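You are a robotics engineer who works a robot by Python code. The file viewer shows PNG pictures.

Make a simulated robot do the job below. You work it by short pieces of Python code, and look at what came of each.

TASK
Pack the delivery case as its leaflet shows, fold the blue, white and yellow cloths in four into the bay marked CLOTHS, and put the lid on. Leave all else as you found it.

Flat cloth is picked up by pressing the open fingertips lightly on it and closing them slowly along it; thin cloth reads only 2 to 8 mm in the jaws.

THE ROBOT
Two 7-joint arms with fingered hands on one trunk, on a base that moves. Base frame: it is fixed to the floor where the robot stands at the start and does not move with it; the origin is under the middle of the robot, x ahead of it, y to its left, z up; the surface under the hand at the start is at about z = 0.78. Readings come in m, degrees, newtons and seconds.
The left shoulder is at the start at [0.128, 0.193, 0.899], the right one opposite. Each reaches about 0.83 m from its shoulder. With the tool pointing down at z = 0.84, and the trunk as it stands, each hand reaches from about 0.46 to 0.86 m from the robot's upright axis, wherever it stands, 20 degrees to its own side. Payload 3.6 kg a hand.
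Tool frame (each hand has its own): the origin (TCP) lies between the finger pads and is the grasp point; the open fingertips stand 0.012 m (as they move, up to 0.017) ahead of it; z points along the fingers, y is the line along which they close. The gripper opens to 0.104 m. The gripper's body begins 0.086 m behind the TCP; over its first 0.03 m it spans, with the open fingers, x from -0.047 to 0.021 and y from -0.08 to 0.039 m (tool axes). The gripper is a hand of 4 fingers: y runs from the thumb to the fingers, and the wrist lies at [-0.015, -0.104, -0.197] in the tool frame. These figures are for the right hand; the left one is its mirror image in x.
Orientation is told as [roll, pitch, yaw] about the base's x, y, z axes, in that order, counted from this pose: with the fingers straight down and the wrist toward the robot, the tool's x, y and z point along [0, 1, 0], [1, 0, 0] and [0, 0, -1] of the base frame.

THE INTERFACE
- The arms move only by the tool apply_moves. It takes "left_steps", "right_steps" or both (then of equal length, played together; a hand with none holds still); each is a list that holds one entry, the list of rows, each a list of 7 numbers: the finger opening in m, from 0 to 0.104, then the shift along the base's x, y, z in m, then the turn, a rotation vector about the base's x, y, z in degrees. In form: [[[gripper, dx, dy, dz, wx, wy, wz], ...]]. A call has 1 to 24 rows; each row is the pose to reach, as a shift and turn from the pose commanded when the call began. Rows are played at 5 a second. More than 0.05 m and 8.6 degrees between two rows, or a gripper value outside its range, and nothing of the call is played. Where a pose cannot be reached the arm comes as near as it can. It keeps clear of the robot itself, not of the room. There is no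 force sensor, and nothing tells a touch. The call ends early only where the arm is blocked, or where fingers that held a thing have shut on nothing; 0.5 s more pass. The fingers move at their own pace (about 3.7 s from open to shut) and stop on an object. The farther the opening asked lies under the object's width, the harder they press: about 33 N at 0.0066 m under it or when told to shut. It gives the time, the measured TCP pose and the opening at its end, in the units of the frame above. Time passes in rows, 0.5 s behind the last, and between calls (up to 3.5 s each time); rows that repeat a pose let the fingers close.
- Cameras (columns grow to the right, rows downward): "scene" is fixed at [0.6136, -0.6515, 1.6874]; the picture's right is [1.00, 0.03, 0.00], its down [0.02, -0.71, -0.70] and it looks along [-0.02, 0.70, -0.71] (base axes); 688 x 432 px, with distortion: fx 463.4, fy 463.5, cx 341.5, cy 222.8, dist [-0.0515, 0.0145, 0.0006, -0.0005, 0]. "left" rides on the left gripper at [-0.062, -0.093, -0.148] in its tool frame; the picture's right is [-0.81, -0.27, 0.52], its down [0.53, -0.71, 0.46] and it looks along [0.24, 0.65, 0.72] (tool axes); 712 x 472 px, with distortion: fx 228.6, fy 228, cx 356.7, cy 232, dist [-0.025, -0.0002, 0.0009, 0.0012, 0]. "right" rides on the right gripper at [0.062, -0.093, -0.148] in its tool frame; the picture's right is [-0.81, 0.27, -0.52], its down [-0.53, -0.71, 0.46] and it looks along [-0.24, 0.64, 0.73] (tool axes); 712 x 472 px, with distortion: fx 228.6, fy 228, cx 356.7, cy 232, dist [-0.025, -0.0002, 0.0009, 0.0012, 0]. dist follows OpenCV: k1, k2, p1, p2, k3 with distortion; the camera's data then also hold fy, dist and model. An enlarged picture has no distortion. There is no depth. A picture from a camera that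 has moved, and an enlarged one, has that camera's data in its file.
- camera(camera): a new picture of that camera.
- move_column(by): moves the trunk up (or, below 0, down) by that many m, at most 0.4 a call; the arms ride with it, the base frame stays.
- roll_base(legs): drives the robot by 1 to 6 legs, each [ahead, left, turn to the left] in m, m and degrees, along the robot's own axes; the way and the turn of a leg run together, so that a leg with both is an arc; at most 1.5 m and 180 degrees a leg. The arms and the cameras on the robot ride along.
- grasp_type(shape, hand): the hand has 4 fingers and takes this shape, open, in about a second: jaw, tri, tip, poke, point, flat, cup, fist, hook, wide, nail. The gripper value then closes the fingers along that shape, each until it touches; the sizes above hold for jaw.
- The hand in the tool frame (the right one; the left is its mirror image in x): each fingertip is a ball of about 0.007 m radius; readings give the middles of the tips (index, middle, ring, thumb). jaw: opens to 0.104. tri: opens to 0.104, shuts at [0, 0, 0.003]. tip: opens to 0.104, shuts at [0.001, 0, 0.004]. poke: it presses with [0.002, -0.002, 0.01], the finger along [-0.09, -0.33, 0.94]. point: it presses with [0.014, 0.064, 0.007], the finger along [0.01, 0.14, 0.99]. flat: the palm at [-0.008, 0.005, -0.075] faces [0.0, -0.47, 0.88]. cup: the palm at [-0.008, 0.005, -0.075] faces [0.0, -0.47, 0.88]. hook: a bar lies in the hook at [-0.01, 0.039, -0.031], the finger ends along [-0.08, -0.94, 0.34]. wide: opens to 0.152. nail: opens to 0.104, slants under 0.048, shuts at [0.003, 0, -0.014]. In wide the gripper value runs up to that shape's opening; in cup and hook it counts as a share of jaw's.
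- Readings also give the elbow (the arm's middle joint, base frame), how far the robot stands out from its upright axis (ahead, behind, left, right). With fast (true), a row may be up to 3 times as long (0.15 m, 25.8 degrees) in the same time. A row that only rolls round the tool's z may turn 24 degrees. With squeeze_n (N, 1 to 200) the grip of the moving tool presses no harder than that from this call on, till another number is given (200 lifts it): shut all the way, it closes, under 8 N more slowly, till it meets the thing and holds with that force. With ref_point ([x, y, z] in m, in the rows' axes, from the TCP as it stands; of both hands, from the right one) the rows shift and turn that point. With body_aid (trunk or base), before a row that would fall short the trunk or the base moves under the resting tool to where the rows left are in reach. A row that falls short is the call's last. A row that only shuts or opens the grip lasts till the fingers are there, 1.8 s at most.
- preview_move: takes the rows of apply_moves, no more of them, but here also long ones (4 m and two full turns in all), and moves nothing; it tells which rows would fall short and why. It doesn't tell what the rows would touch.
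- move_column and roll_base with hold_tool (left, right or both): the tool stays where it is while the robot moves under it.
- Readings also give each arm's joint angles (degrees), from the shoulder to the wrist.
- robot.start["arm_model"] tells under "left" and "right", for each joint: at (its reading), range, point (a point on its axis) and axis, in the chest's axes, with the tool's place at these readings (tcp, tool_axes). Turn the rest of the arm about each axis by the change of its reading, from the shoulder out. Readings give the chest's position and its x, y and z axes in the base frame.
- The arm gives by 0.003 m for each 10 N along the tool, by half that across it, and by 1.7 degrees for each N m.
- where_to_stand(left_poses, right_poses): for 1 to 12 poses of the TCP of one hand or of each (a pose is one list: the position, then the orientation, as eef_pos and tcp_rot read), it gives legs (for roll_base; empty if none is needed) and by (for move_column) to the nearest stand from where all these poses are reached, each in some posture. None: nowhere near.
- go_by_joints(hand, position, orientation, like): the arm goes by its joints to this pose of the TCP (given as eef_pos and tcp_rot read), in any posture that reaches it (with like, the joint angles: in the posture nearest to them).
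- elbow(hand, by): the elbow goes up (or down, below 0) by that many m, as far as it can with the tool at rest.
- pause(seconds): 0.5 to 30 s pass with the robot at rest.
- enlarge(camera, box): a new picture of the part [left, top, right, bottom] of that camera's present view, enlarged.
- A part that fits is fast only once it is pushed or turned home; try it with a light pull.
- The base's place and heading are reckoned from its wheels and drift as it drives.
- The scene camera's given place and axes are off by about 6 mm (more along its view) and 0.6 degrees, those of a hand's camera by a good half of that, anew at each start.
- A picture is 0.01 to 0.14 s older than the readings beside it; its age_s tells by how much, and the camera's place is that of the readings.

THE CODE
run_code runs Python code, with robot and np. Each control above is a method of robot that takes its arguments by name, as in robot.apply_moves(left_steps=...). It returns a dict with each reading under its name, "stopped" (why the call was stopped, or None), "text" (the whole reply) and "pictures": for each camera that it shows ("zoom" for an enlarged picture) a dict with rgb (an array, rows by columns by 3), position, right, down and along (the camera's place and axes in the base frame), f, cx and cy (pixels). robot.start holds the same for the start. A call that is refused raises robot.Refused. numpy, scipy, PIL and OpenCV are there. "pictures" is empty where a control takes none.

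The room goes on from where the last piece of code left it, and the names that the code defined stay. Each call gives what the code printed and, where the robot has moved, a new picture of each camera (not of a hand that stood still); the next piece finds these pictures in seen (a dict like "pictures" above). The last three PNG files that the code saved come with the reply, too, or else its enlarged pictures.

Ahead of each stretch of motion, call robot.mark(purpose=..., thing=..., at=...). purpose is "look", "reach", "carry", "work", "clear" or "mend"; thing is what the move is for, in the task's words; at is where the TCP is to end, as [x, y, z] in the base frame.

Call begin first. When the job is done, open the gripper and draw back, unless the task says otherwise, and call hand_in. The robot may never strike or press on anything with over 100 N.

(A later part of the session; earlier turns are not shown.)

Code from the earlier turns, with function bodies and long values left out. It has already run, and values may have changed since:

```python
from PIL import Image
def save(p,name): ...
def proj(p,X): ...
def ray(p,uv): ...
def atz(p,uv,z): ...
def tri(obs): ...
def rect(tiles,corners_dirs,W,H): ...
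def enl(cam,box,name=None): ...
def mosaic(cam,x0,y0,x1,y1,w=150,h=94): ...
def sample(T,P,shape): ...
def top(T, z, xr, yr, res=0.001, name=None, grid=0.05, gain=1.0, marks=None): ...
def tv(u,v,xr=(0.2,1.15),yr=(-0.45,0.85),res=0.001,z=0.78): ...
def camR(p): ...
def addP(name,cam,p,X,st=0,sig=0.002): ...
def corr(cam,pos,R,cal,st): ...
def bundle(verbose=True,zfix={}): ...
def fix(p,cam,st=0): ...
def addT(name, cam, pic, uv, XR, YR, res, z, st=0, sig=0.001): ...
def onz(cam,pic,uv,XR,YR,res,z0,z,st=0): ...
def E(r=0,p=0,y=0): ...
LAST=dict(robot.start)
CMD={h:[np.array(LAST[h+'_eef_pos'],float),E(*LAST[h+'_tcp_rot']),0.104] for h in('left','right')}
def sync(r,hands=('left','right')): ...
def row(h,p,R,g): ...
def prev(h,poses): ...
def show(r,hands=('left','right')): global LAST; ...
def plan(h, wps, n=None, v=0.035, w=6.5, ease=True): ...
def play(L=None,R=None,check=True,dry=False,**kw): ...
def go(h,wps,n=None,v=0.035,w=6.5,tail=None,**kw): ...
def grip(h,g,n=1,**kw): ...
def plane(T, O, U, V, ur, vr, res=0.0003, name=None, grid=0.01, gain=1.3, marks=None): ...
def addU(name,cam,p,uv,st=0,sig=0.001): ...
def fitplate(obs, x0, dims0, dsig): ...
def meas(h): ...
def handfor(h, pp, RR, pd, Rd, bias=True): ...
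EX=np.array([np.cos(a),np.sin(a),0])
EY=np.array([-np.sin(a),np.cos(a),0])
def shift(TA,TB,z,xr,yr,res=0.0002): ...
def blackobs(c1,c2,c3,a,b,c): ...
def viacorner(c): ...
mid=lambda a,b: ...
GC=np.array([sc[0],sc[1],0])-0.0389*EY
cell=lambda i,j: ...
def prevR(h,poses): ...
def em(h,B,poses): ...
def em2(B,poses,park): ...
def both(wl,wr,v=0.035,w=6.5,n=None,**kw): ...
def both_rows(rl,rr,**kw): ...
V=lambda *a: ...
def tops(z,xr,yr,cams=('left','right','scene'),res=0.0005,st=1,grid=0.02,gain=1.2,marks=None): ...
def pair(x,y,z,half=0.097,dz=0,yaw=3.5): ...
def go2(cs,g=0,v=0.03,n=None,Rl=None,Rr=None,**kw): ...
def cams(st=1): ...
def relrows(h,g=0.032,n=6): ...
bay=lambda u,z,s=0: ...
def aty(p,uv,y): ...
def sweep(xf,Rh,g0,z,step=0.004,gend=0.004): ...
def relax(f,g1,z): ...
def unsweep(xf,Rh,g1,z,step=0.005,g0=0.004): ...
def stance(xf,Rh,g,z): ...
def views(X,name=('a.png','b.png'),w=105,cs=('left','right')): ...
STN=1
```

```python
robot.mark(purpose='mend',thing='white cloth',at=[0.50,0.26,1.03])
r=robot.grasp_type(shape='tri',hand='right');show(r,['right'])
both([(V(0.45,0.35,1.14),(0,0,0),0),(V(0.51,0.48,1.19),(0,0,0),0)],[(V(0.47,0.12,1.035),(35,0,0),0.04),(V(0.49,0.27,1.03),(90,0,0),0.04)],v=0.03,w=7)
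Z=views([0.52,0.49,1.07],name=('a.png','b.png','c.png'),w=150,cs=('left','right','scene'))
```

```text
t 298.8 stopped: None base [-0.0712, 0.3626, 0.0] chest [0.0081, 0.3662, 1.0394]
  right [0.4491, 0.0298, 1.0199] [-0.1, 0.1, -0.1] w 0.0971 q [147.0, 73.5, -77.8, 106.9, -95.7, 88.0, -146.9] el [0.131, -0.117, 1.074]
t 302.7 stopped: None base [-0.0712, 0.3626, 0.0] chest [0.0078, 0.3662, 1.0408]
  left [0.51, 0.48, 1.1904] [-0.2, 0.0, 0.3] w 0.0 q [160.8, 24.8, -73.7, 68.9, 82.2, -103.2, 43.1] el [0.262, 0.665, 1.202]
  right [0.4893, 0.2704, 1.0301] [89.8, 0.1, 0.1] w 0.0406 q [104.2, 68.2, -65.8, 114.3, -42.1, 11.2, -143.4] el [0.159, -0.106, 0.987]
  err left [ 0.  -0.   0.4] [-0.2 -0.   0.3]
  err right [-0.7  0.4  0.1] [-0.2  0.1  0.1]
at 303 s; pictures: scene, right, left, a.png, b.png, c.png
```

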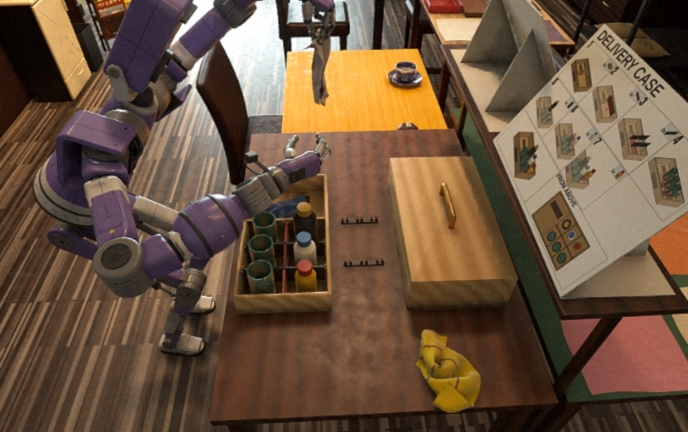

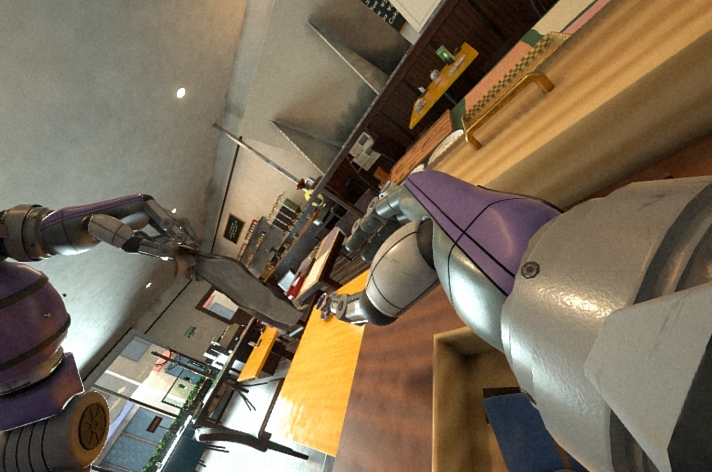

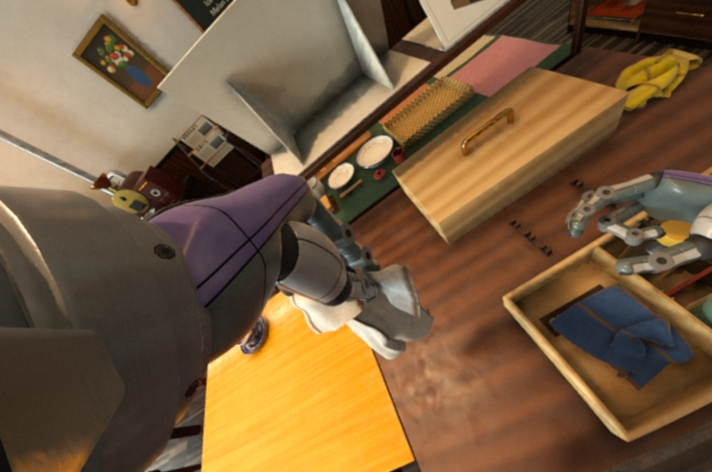

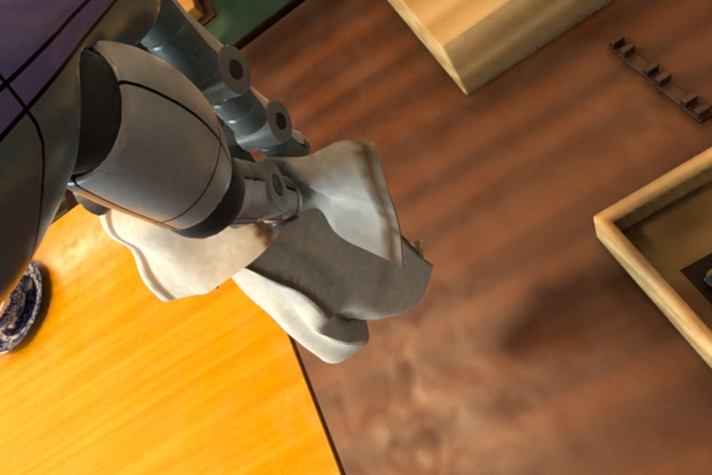

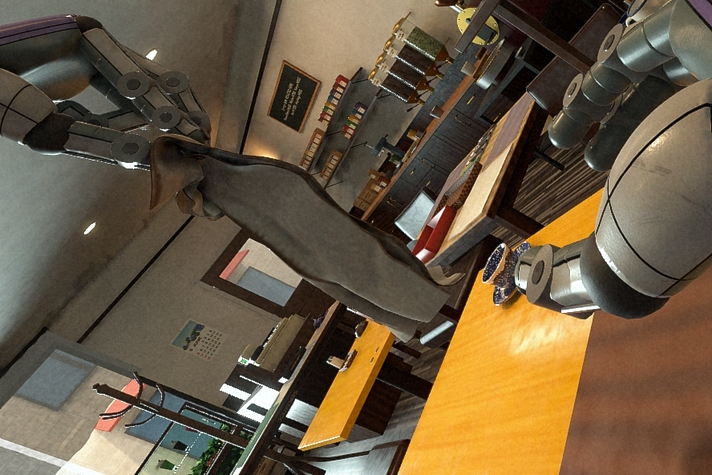

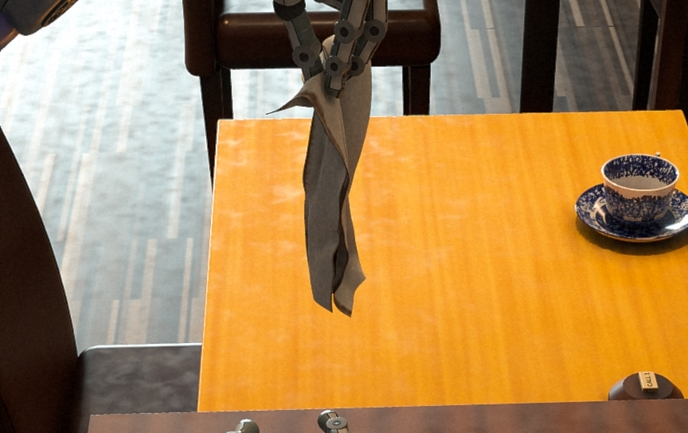

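```python
def vcam(cam,X,half,name=None,gain=1.4,N=700,st=None):
    # upright virtual view of camera cam at point X; half = half-size in m at X
    st=STN if st is None else st
    p=robot.camera(camera=cam)['pictures'][cam];q=fix(p,cam,st);X=np.array(X,float)
    a=X-q['position'];d=np.linalg.norm(a);a/=d
    up=np.array([0,0,1.]) if abs(a[2])<0.85 else np.array([1.,0,0])
    rt=np.cross(a,up);rt/=np.linalg.norm(rt);dn=np.cross(a,rt)
    g=np.linspace(-half,half,N);gx,gy=np.meshgrid(g,g)
    P=X+gx.reshape(-1,1)*rt+gy.reshape(-1,1)*dn
    uv=proj(q,P[::97]);H,W=p['rgb'].shape[:2]
    x0,y0=np.clip(uv.min(0)-4,0,[W-50,H-40]).astype(int);x1,y1=np.clip(uv.max(0)+4,[50,40],[W,H]).astype(int)
    w,h=(115,72) if cam=='scene' else (120,80)
    if (x1-x0)*(y1-y0)>9*w*h: w,h=int(w*1.8),int(h*1.8)
    x0=min(x0,W-w);y0=min(y0,H-h)
    M=fix(mosaic(cam,x0,y0,x1,y1,w=w,h=h),cam,st)
    out=sample(M,P,(N,N));out=(255*(out/255.)**(1/gain)).astype(np.uint8)
    Image.fromarray(out).save(name or 'v_%s.png'%cam)
    return dict(rgb=out,position=q['position'],right=rt,down=dn,along=a,f=d*(N-1)/(2*half),cx=(N-1)/2,cy=(N-1)/2)
VR=vcam('right',(0.515,0.48,1.08),0.14);VS=vcam('scene',(0.515,0.48,1.08),0.14);VL=vcam('left',(0.51,0.48,1.12),0.1)
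```

```text
at 304 s; pictures: v_right.png, v_scene.png, v_left.png
```

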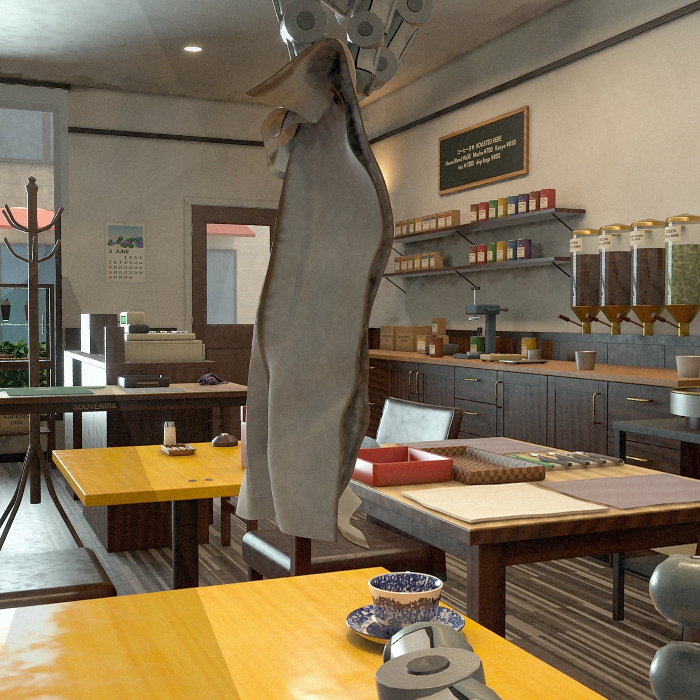

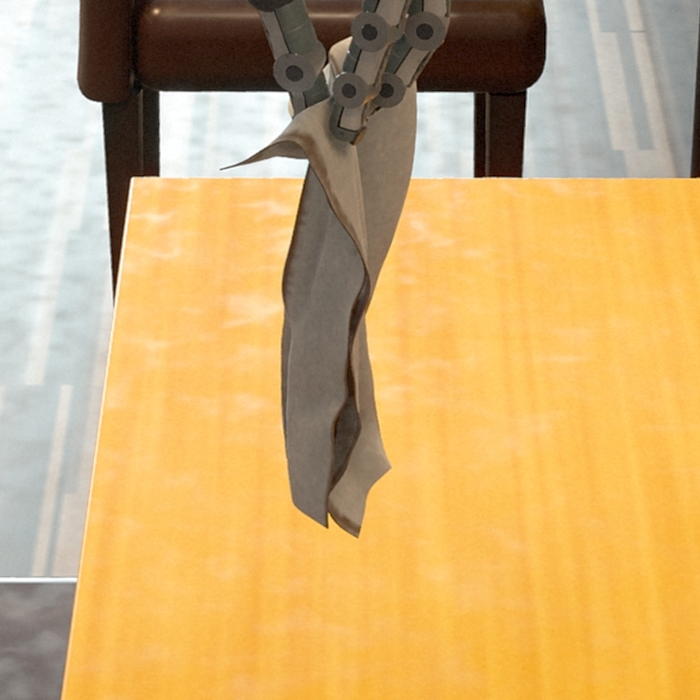

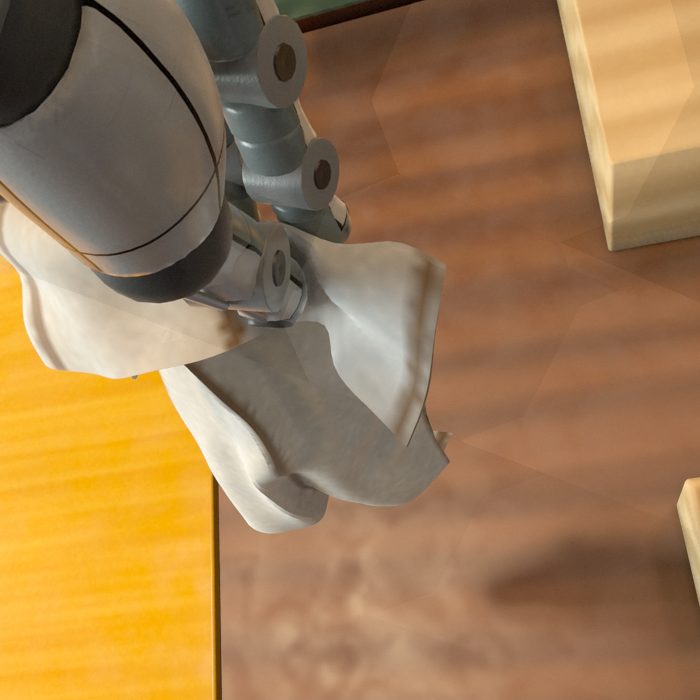

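```python
print('C',tri([(VR,(335,541)),(VS,(328,528)),(VL,(449,461))]))
print('D',tri([(VR,(368,548)),(VS,(359,537)),(VL,(451,434))]))
print('A',tri([(VR,(247,93)),(VS,(221,169)),(VL,(406,445))]))
X=(0.52,0.46,1.02)
VR=vcam('right',X,0.06,gain=1.7);VS=vcam('scene',X,0.06,gain=1.7);VL=vcam('left',X,0.07,gain=1.4)
```

```text
C (array([0.5062, 0.4703, 1.0039]), [0.0017, 0.0019, 0.0007])
D (array([0.519 , 0.4695, 1.0004]), [0.0016, 0.0017, 0.0013])
A (array([0.4673, 0.4532, 1.1712]), [0.0011, 0.0011, 0.0013])
at 304 s; pictures: v_right.png, v_scene.png, v_left.png
```

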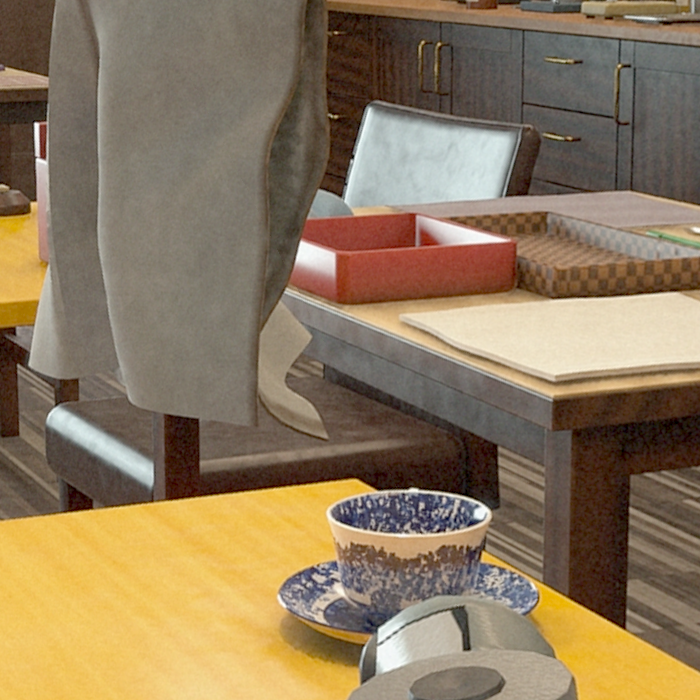

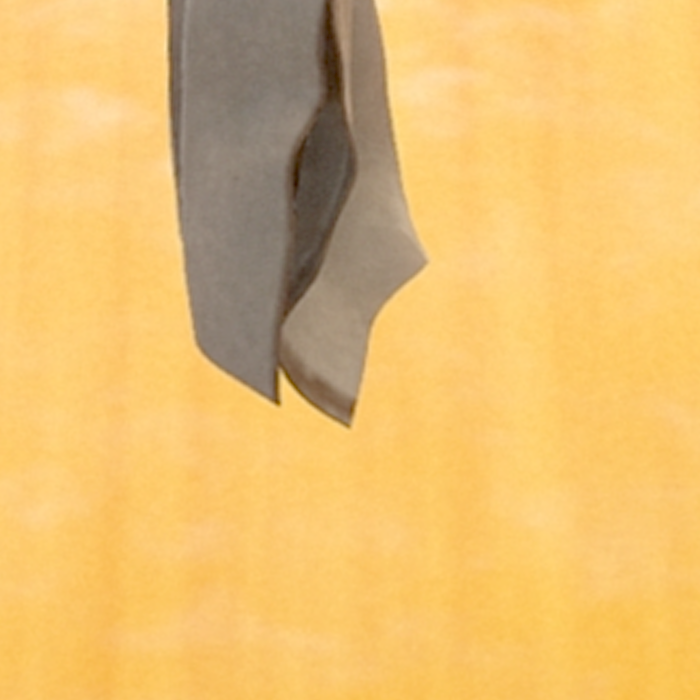

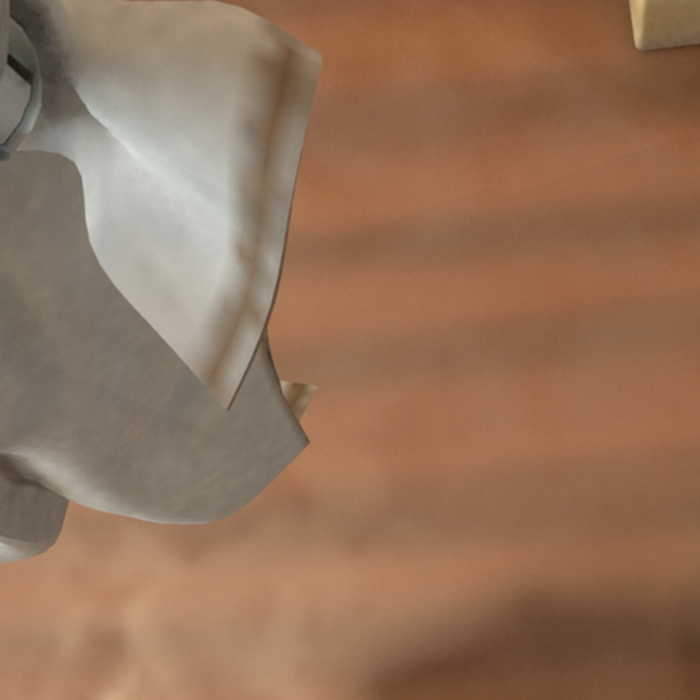

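```python
for z in(1.25,1.3): print(z,prev('left',[(V(0.51,0.48,z),(0,0,0))]).split('\n')[0])
for ro in(110,125,135):
    for z in (1.02,1.08):
        print(ro,z,prev('right',[(V(0.5,0.38,z-0.02),(ro,0,0)),(V(0.508,0.485,z),(ro,0,0))]).split('\n')[0])
for ro,z,pi in((0,1.2,0),(-15,1.2,0),(0,1.26,0),(0,1.26,-20),(-15,1.26,-20)):
    print(ro,z,pi,prev('right',[(V(0.5,0.22,1.1),(60,0,0)),(V(0.51,0.2,z),(ro,pi,0))]).split('\n')[0])
for ro in(-110,-125,-135):
    print(ro,prev('left',[(V(0.5,0.62,1.1),(-60,0,0)),(V(0.51,0.6,0.98),(ro,0,0)),(V(0.51,0.5,1.0),(ro,0,0))]).split('\n')[0])
print(E(0,-20,0).apply([0,0,-1]))
```

```text
1.25 every row is in reach
1.3 left hand would fall short: row 1 (row 1: joint 1 at its end (1 is at the shoulder); short by 0.009 m and 0.0 degrees; the last pose is in reach with the trunk moved by 0.1 m; with body_aid the robot looks for a place from which the rows are in reach)
110 1.02 every row is in reach
110 1.08 every row is in reach
125 1.02 every row is in reach
125 1.08 every row is in reach
135 1.02 every row is in reach
135 1.08 every row is in reach
0 1.2 0 every row is in reach
-15 1.2 0 every row is in reach
0 1.26 0 every row is in reach
0 1.26 -20 every row is in reach
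-15 1.26 -20 every row is in reach
-110 every row is in reach
-125 every row is in reach
-135 every row is in reach
[ 0.34202014  0.         -0.93969262]
at 304 s; pictures: scene
```

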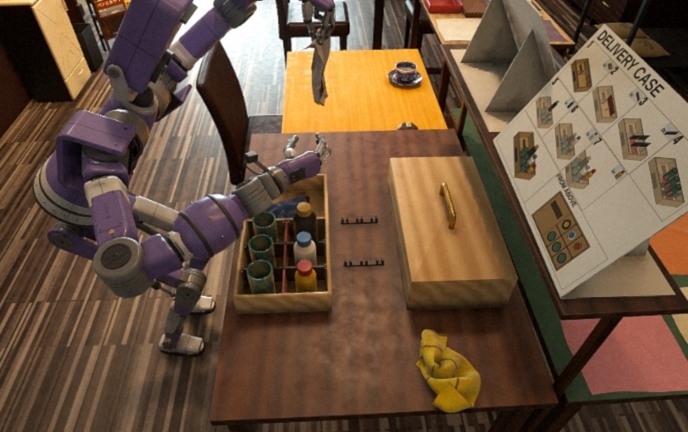

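```python
robot.mark(purpose='mend',thing='white cloth',at=[0.507,0.44,1.065])
both([(V(0.51,0.48,1.26),(0,0,0),0)],[(V(0.507,0.44,1.065),(120,0,0),0.055)],v=0.03,w=7)
X=(0.51,0.48,1.09)
VR=vcam('right',X,0.06,gain=1.7);VS=vcam('scene',X,0.06,gain=1.7);VL=vcam('left',X,0.07,gain=1.4)
```

```text
t 306.0 stopped: stopped in row 8 (right hand): the arm was blocked; the commanded pose is now the measured one base [-0.0712, 0.3627, 0.0] chest [0.0071, 0.3665, 1.04]
  left [0.5085, 0.4813, 1.2502] [-0.2, -0.1, 0.3] w 0.0 q [168.2, 16.4, -75.0, 49.2, 82.7, -105.3, 32.7] el [0.248, 0.621, 1.238]
  right [0.5031, 0.41, 1.0692] [115.6, -0.9, -0.2] w 0.0538 q [93.3, 38.2, -59.5, 111.5, -43.3, -13.2, -147.0] el [0.2511, 0.001, 0.897]
clock: 306.0
left_eef_pos: [0.5085, 0.4813, 1.2502]
left_tcp_rot: [-0.2, -0.1, 0.3]
left_width: 0.0
left_shape: tri
left_fingertips: [[-0.011, 0.0014, 0.0044], [0.0092, 0.0039, 0.0054], [0.0265, -0.0034, -0.0661], [0.0003, -0.0106, 0.0044]]
left_joint angles: [168.2, 16.4, -75.0, 49.2, 82.7, -105.3, 32.7]
left_elbow: [0.248, 0.621, 1.238]
right_eef_pos: [0.5031, 0.41, 1.0692]
right_tcp_rot: [115.6, -0.9, -0.2]
right_width: 0.0538
right_shape: tri
right_fingertips: [[0.0092, 0.0336, 0.0038], [-0.0094, 0.0342, 0.0041], [-0.025, -0.0072, -0.055], [0.0, -0.0346, 0.0029]]
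right_joint angles: [93.3, 38.2, -59.5, 111.5, -43.3, -13.2, -147.0]
right_elbow: [0.2511, 0.001, 0.897]
left joints allow a turn about the tool's z of: [50.0, -30.0]
right joints allow a turn about the tool's z of: [360.0, -20.0]
trunk travel left (down, up): [-0.256, 0.28]
robot x, y, heading: [-0.0712, 0.3627, 0.0]
stands out: [0.64, 0.29, 0.33, 0.44]
chest position: [0.0071, 0.3665, 1.04]
chest axes: [[0.8047, 0.0016, -0.5937], [-0.0022, 1.0, -0.0002], [0.5937, 0.0015, 0.8047]]
stopped in row 8 (right hand): the arm was blocked; the commanded pose is now the measured one
Traceback (most recent call last):
  File "code123", line 2, in <module>
    both([(V(0.51,0.48,1.26),(0,0,0),0)],[(V(0.507,0.44,1.065),(120,0,0),0.055)],v=0.03,w=7)
    ~~~~^^^^^^^^^^^^^^^^^^^^^^^^^^^^^^^^^^^^^^^^^^^^^^^^^^^^^^^^^^^^^^^^^^^^^^^^^^^^^^^^^^^^
  File "code61", line 4, in both
    return play(L=plan('left',wl,N,v,w),R=plan('right',wr,N,v,w),**kw)
  File "code11", line 38, in play
    show(r,list(tr));print(r['text']);sync(r,list(tr));raise RuntimeError('stopped')
                                                       ^^^^^^^^^^^^^^^^^^^^^^^^^^^^^
RuntimeError: stopped
at 306 s; pictures: scene, right, left
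```

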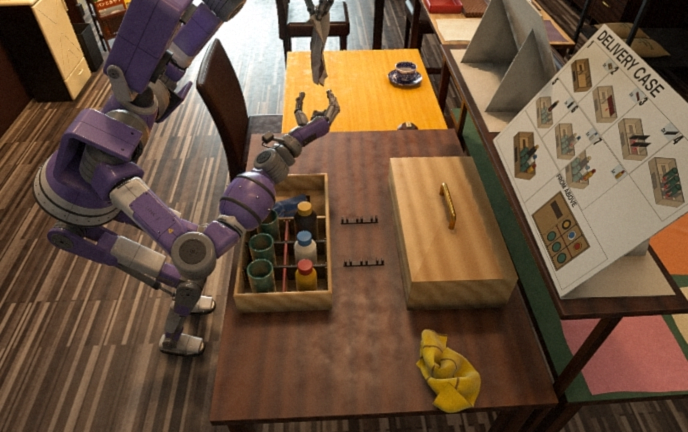

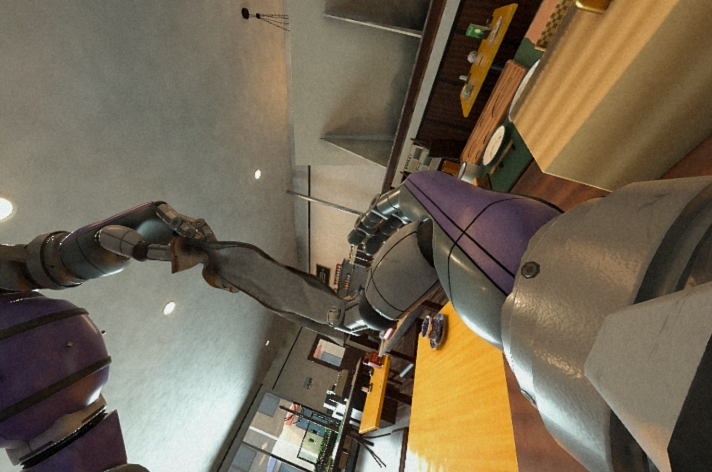

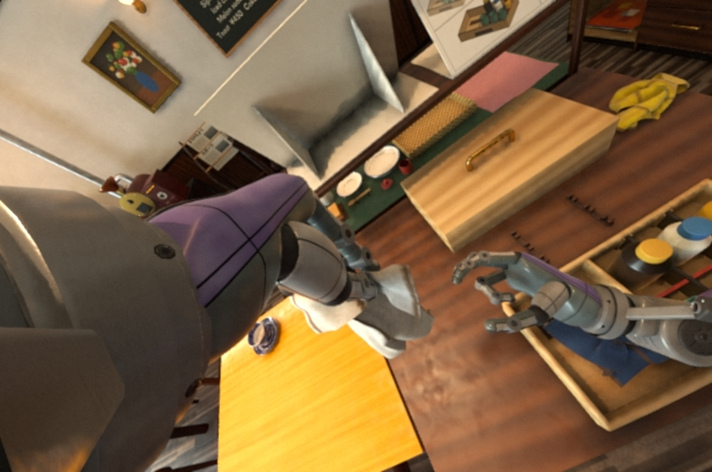

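```python
robot.mark(purpose='mend',thing='white cloth',at=[0.503,0.41,1.21])
r=robot.move_column(by=0.14);show(r);sync(r);CMD['left'][2]=0
z=enl('scene',(225,165,345,320),'a.png')
o=tops(0.843,(0.29,0.58),(-0.09,0.39),cams=('scene',),res=0.0006,marks=[GC[:2]+a*0.109*EX[:2]+b*0.2095*EY[:2] for a in(-1,1) for b in(-1,1)])
print(GC)
```

```text
t 308.4 stopped: None base [-0.0712, 0.3626, 0.0] chest [-0.0166, 0.3661, 1.1716]
  left [0.5109, 0.4802, 1.3885] [-0.5, 0.2, 0.1] w 0.0 q [152.2, 4.4, -39.7, 34.2, 44.4, -112.4, 19.1] el [0.248, 0.565, 1.354]
  right [0.5044, 0.4106, 1.2066] [115.7, -0.8, -0.1] w 0.0538 q [90.6, 37.4, -63.9, 105.8, -56.5, -12.9, -130.6] el [0.24, 0.005, 1.05]
[0.44495536 0.06337684 0.        ]
at 309 s; pictures: scene, right, left, a.png, t_scene.png
```

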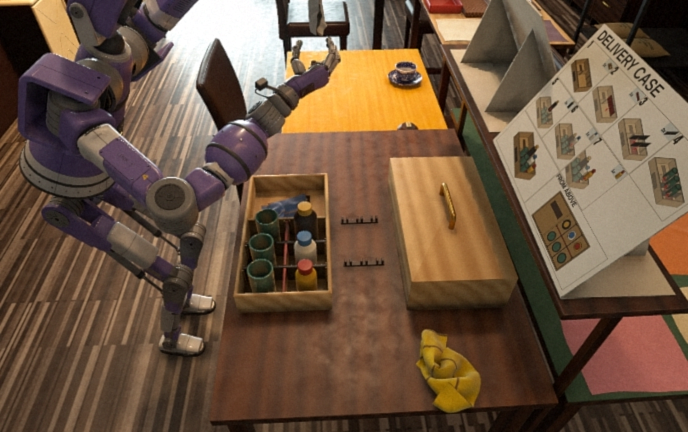

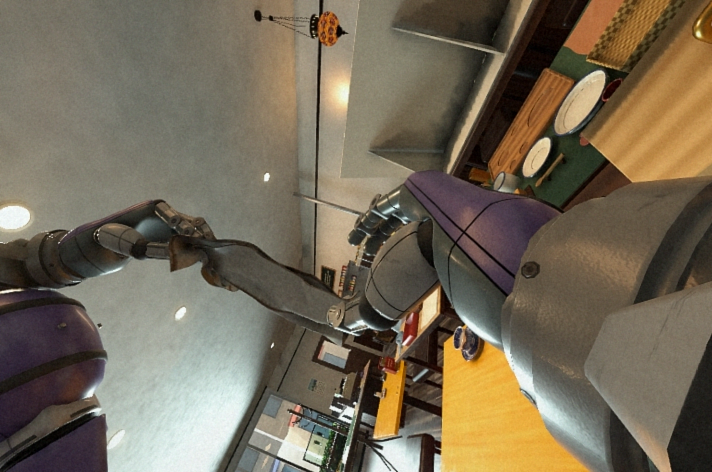

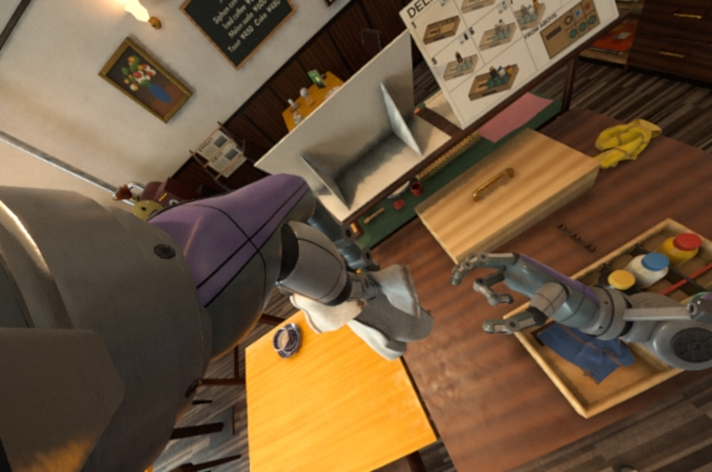

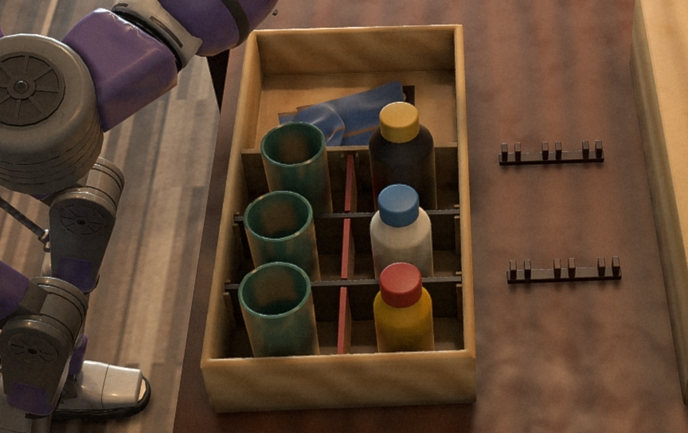

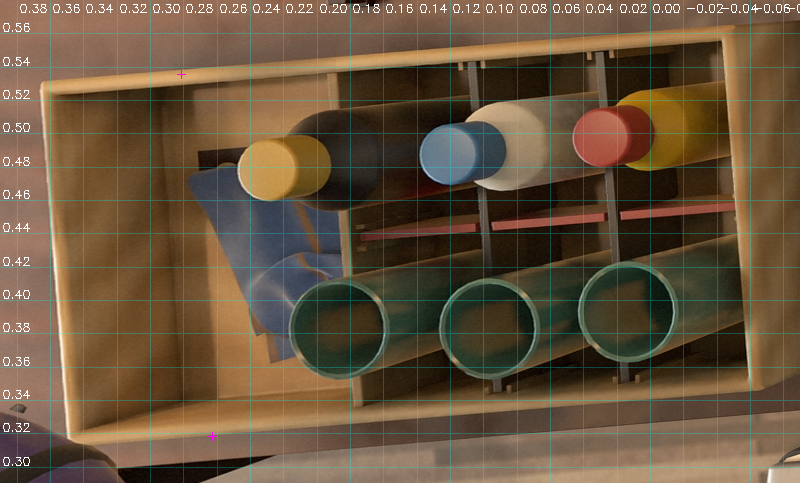

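```python
X=(0.51,0.48,1.22)
VR=vcam('right',X,0.06,gain=1.7);VS=vcam('scene',X,0.06,gain=1.5);VL=vcam('left',X,0.07,gain=1.4)
for q in(VR,VS,VL): print(proj(q,[[0.507,0.4705,1.2024],[0.52,0.47,1.1989]]).round())
```

```text
[[356. 451.]
 [428. 473.]]
[[327. 465.]
 [403. 487.]]
[[410. 383.]
 [414. 328.]]
at 309 s; pictures: v_right.png, v_scene.png, v_left.png
```

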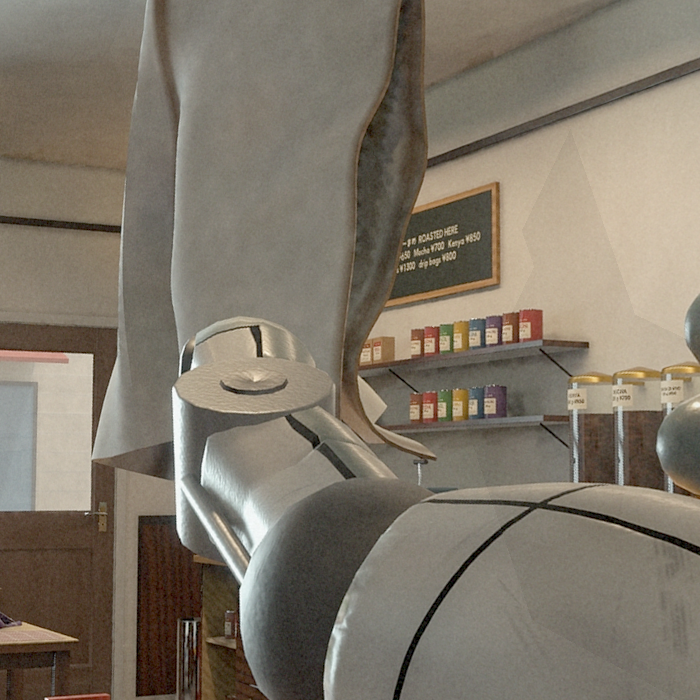

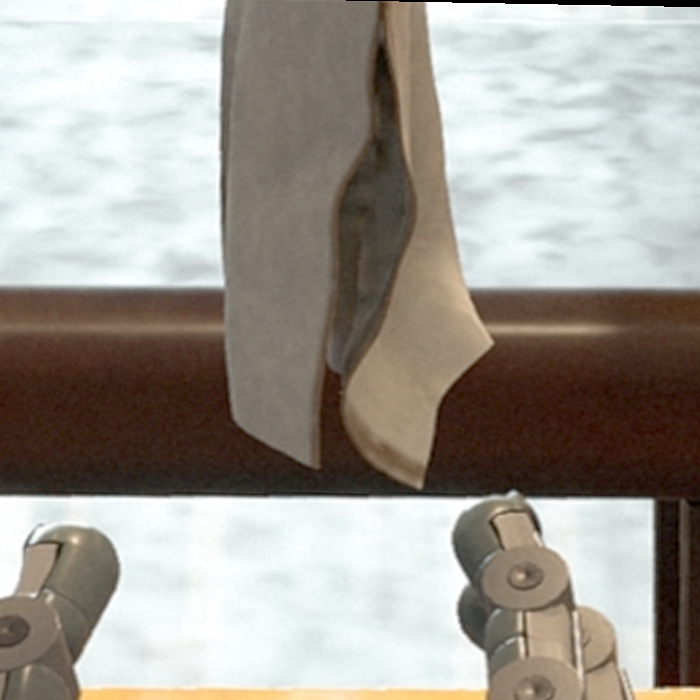

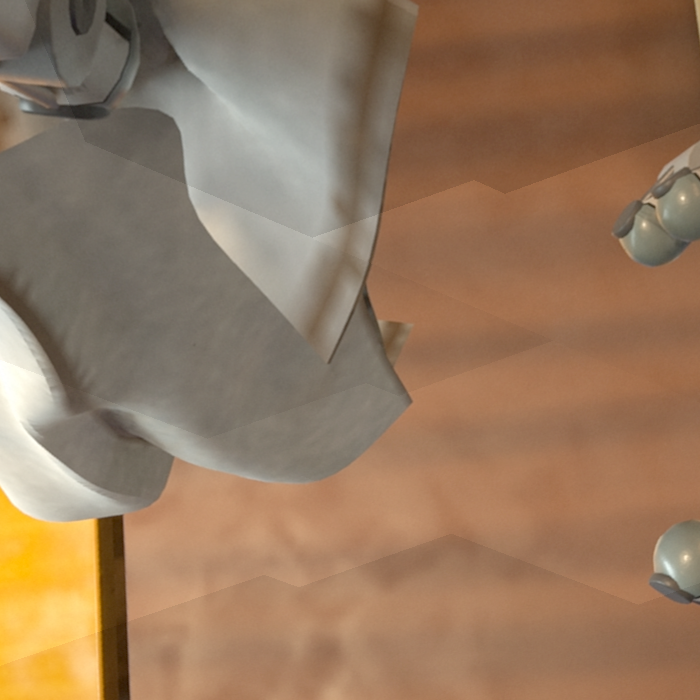

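```python
robot.mark(purpose='mend',thing='white cloth',at=[0.511,0.489,1.2205])
go('right',[(V(0.511,0.489,1.2205),(120,0,0),0.062)],v=0.025,tail=[0,0],squeeze_n=20)
X=(0.51,0.48,1.23)
VR=vcam('right',X,0.07,gain=1.7);VS=vcam('scene',X,0.06,gain=1.5);VL=vcam('left',X,0.07,gain=1.4)
print(LAST['right_fingertips'])
```

```text
t 314.5 stopped: None base [-0.0712, 0.3626, 0.0] chest [-0.0168, 0.3662, 1.1716]
  right [0.5113, 0.4882, 1.2214] [119.8, 0.0, 0.0] w 0.0 q [95.6, 24.2, -69.5, 98.5, -52.2, -21.2, -134.6] el [0.278, 0.071, 1.056]
  err right [ 0.3 -0.8  0.9] [-0.2 -0.   0. ]
[[0.0093, 0.0015, 0.0036], [-0.009, 0.0001, 0.0046], [-0.025, -0.0055, -0.0657], [-0.0004, -0.0074, 0.0044]]
at 315 s; pictures: scene, right, v_right.png, v_scene.png, v_left.png
```

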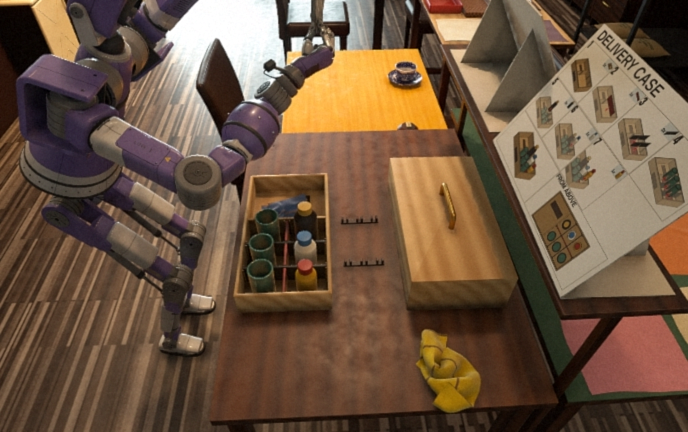

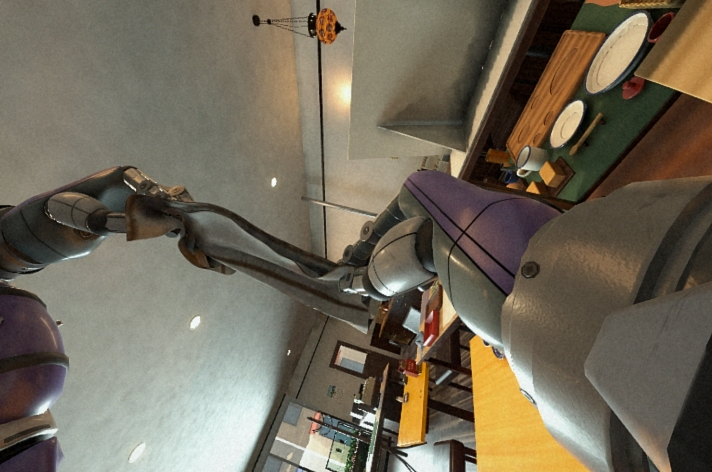

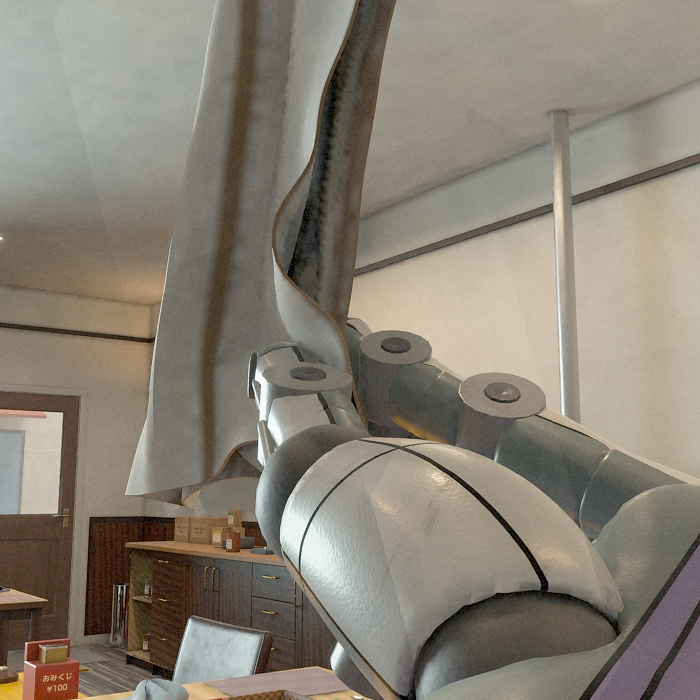

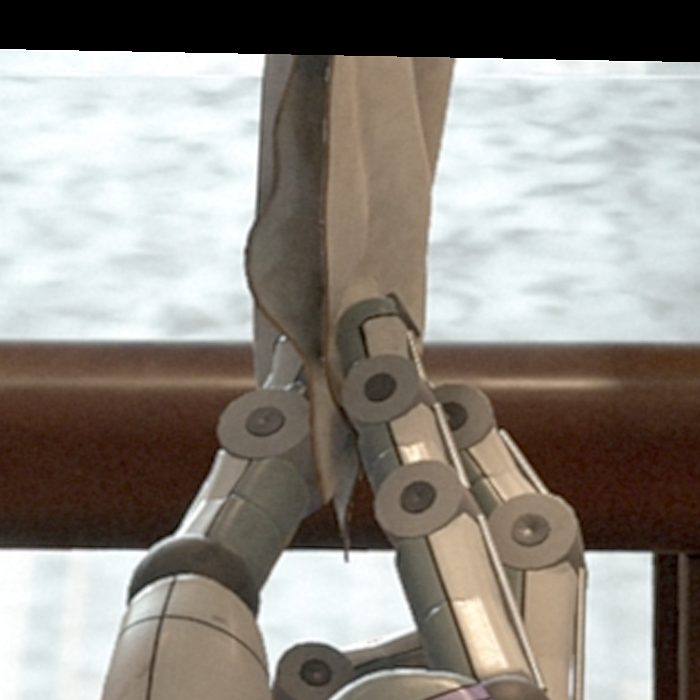

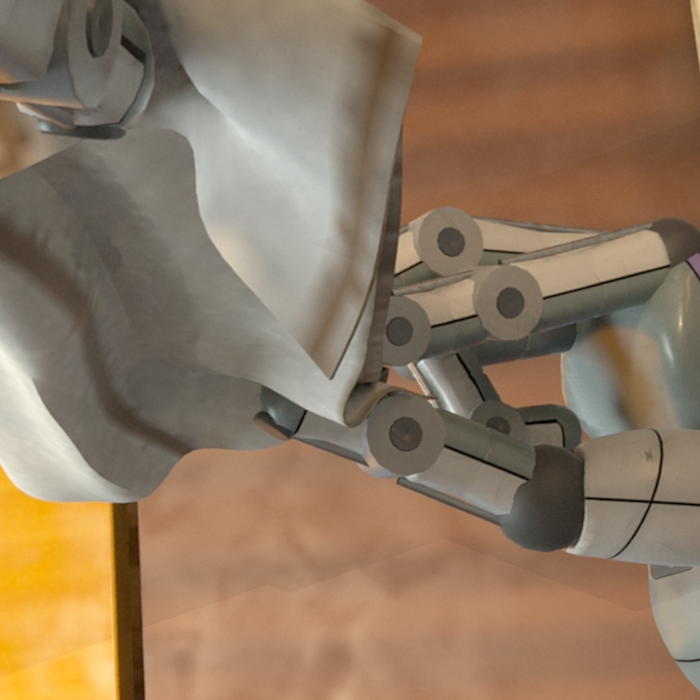

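```python
def rotpath(c1,phi1,d1=0.16,K=6):
    pl,pr=CMD['left'][0],CMD['right'][0];c0=(pl+pr)/2;d0=np.linalg.norm(pl-pr);a0=np.degrees(np.arctan2(*(pl-pr)[1:]))
    wl,wr=[],[]
    for k in range(1,K+1):
        s=k/K;a=a0+(phi1-a0)*s;d=d0+(d1-d0)*min(1,3*s);c=c0+(np.array(c1)-c0)*s
        e=V(0,np.sin(np.radians(a)),np.cos(np.radians(a)))*d/2
        wl.append((c+e,(-phi1*s,0,0),0));wr.append((c-e,(120-phi1*s,0,0),0))
    return wl,wr
for c1 in((0.51,0.42,1.31),(0.51,0.40,1.28)):
    wl,wr=rotpath(c1,132)
    N=max(len(plan('left',wl,None,0.035,7)),len(plan('right',wr,None,0.035,7)))
    play(L=plan('left',wl,N,0.035,7),R=plan('right',wr,N,0.035,7),dry=True)
```

```text
PREVIEW 24 every row is in reach
left fingertips at the last pose, as now bent (base frame): [[0.511, 0.483, 1.269], [0.513, 0.469, 1.254], [0.505, 0.511, 1.194], [0.498, 0.475, 1.261]]
right fingertips at the last pose, as now bent (base frame): [[0.511, 0.367, 1.358], [0.511, 0.35, 1.361], [0.506, 0.349, 1.434], [0.502, 0.359, 1.36]]
PREVIEW 24 every row is in reach
left fingertips at the last pose, as now bent (base frame): [[0.511, 0.463, 1.239], [0.513, 0.449, 1.224], [0.505, 0.491, 1.164], [0.498, 0.455, 1.231]]
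right fingertips at the last pose, as now bent (base frame): [[0.511, 0.347, 1.328], [0.511, 0.33, 1.331], [0.506, 0.329, 1.404], [0.502, 0.339, 1.33]]
at 315 s; pictures: scene
```

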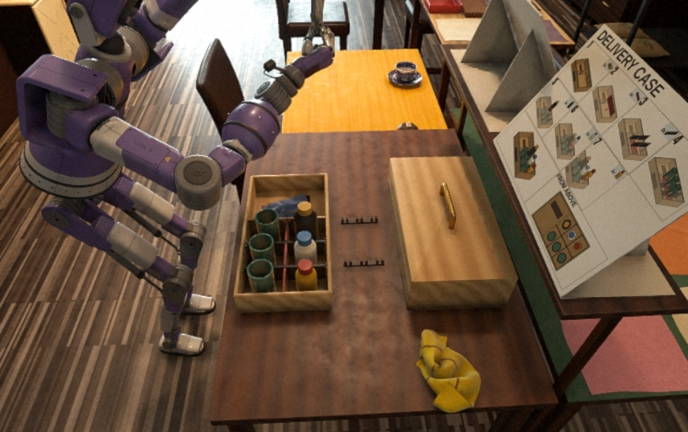

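```python
wl,wr=rotpath((0.51,0.41,1.30),132)
robot.mark(purpose='mend',thing='white cloth',at=list(map(float,wr[-1][0])))
both(wl,wr,v=0.035,w=7,squeeze_n=20)
X=(0.51,0.39,1.25)
VR=vcam('right',X,0.13,gain=1.5);VS=vcam('scene',X,0.14,gain=1.5);VL=vcam('left',X,0.14,gain=1.6)
```

```text
t 319.9 stopped: None base [-0.0712, 0.3626, 0.0] chest [-0.017, 0.366, 1.1722]
  left [0.5089, 0.4697, 1.2482] [-131.8, 0.4, 0.1] w 0.0 q [60.1, 9.4, 0.8, 105.6, 91.0, -35.2, 66.4] el [0.186, 0.611, 0.915]
  right [0.5106, 0.3487, 1.3541] [-12.2, -0.2, 0.1] w 0.0 q [164.4, -5.8, -98.4, 29.4, -86.2, 98.0, -153.2] el [0.218, 0.234, 1.38]
  err left [-1.1  0.2  1.7] [0.2 0.4 0.1]
  err right [ 0.6 -1.8  0.6] [-0.2 -0.2  0.1]
at 321 s; pictures: scene, right, left, v_right.png, v_scene.png, v_left.png
```

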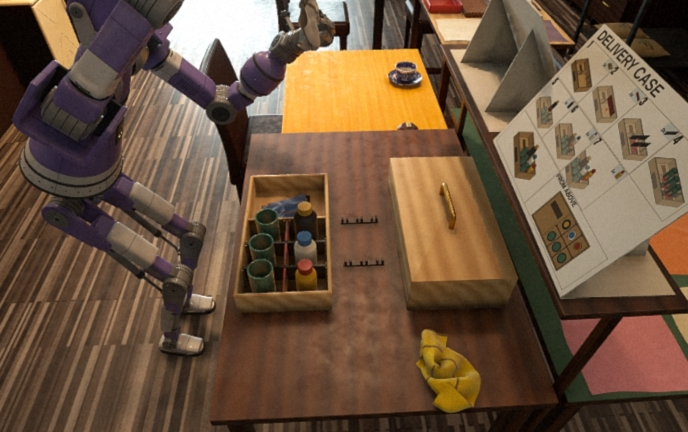

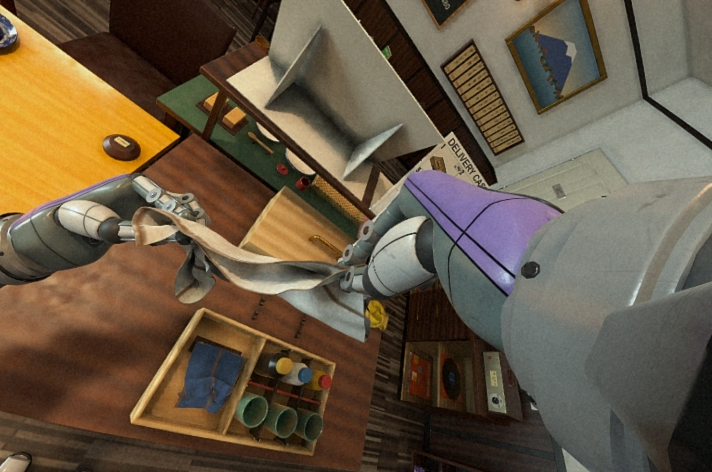

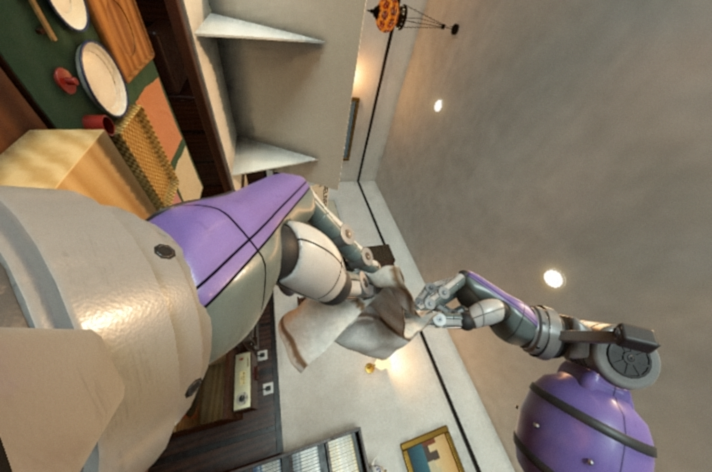

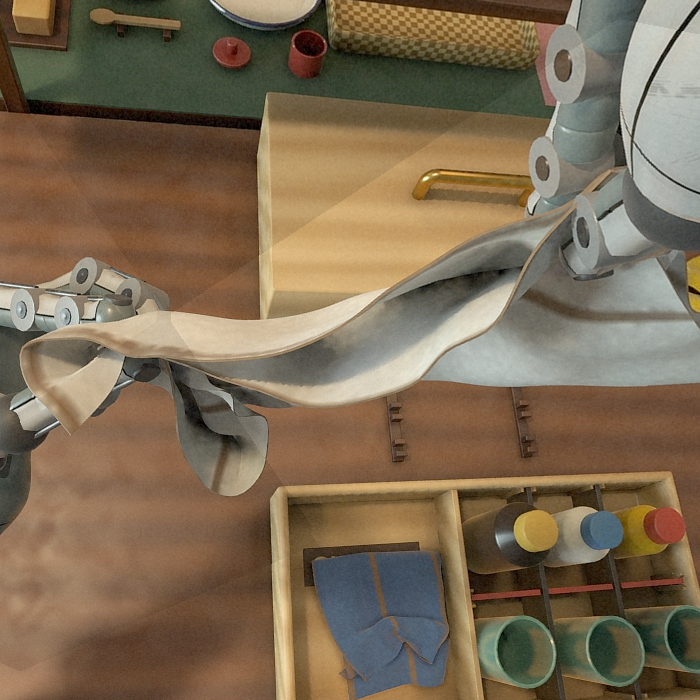

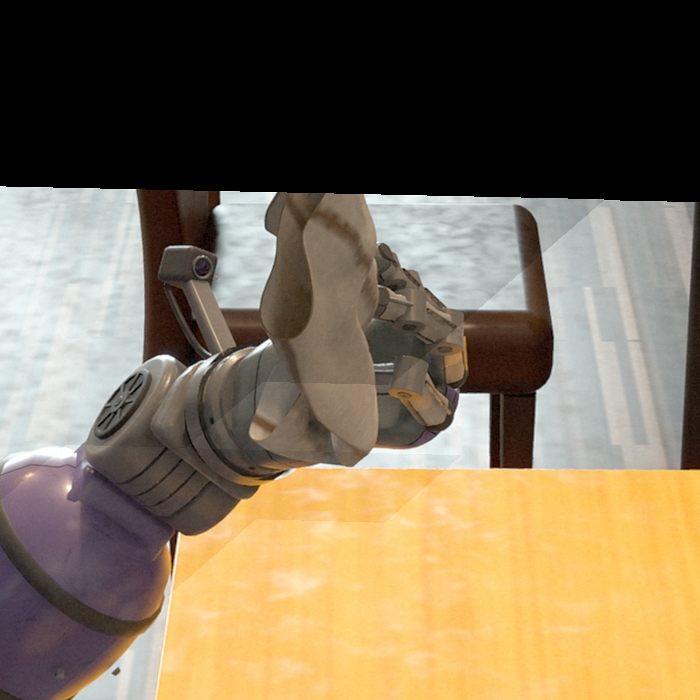

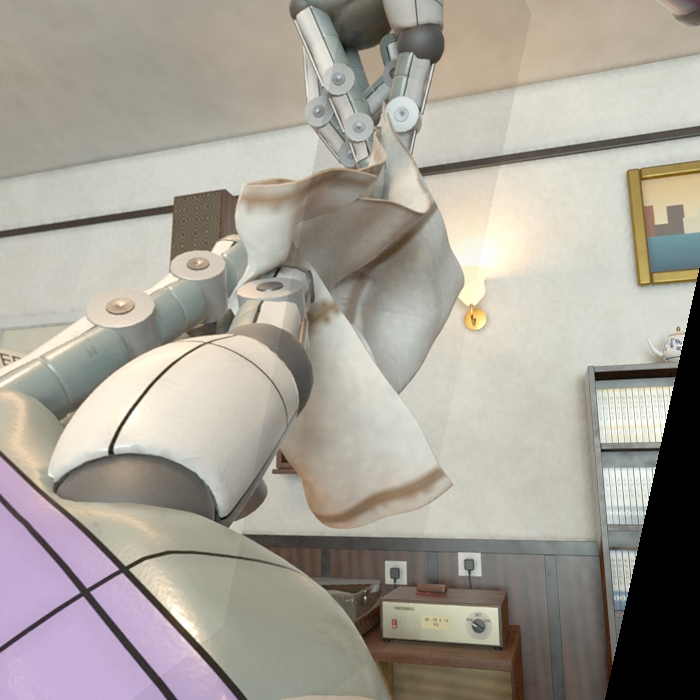

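```python
robot.mark(purpose='mend',thing='white cloth',at=[0.51,0.545,1.2])
grip('left',0.055,squeeze_n=20)
go('left',[(V(0.51,0.545,1.20),(-120,0,0),0.055)],v=0.03,n=6)
X=(0.51,0.38,1.21)
VR=vcam('right',X,0.13,gain=1.5);VS=vcam('scene',X,0.16,gain=1.5);VL=vcam('left',X,0.17,gain=1.4)
```

```text
t 323.2 stopped: None base [-0.0712, 0.3626, 0.0] chest [-0.017, 0.3661, 1.1722]
  left [0.5091, 0.4689, 1.2481] [-131.7, 0.5, 0.1] w 0.055 q [60.1, 9.4, 0.7, 105.6, 90.8, -35.3, 66.5] el [0.186, 0.61, 0.916]
  err left [-0.9 -0.6  1.6] [0.3 0.5 0.1]
t 324.8 stopped: None base [-0.0712, 0.3626, 0.0] chest [-0.017, 0.3662, 1.1723]
  left [0.5083, 0.544, 1.2013] [-119.9, 0.2, 0.1] w 0.055 q [58.2, 20.5, 8.4, 98.7, 104.4, -49.0, 53.6] el [0.169, 0.672, 0.924]
  err left [-1.7 -1.   1.3] [0.1 0.2 0.1]
at 326 s; pictures: scene, left, v_right.png, v_scene.png, v_left.png
```

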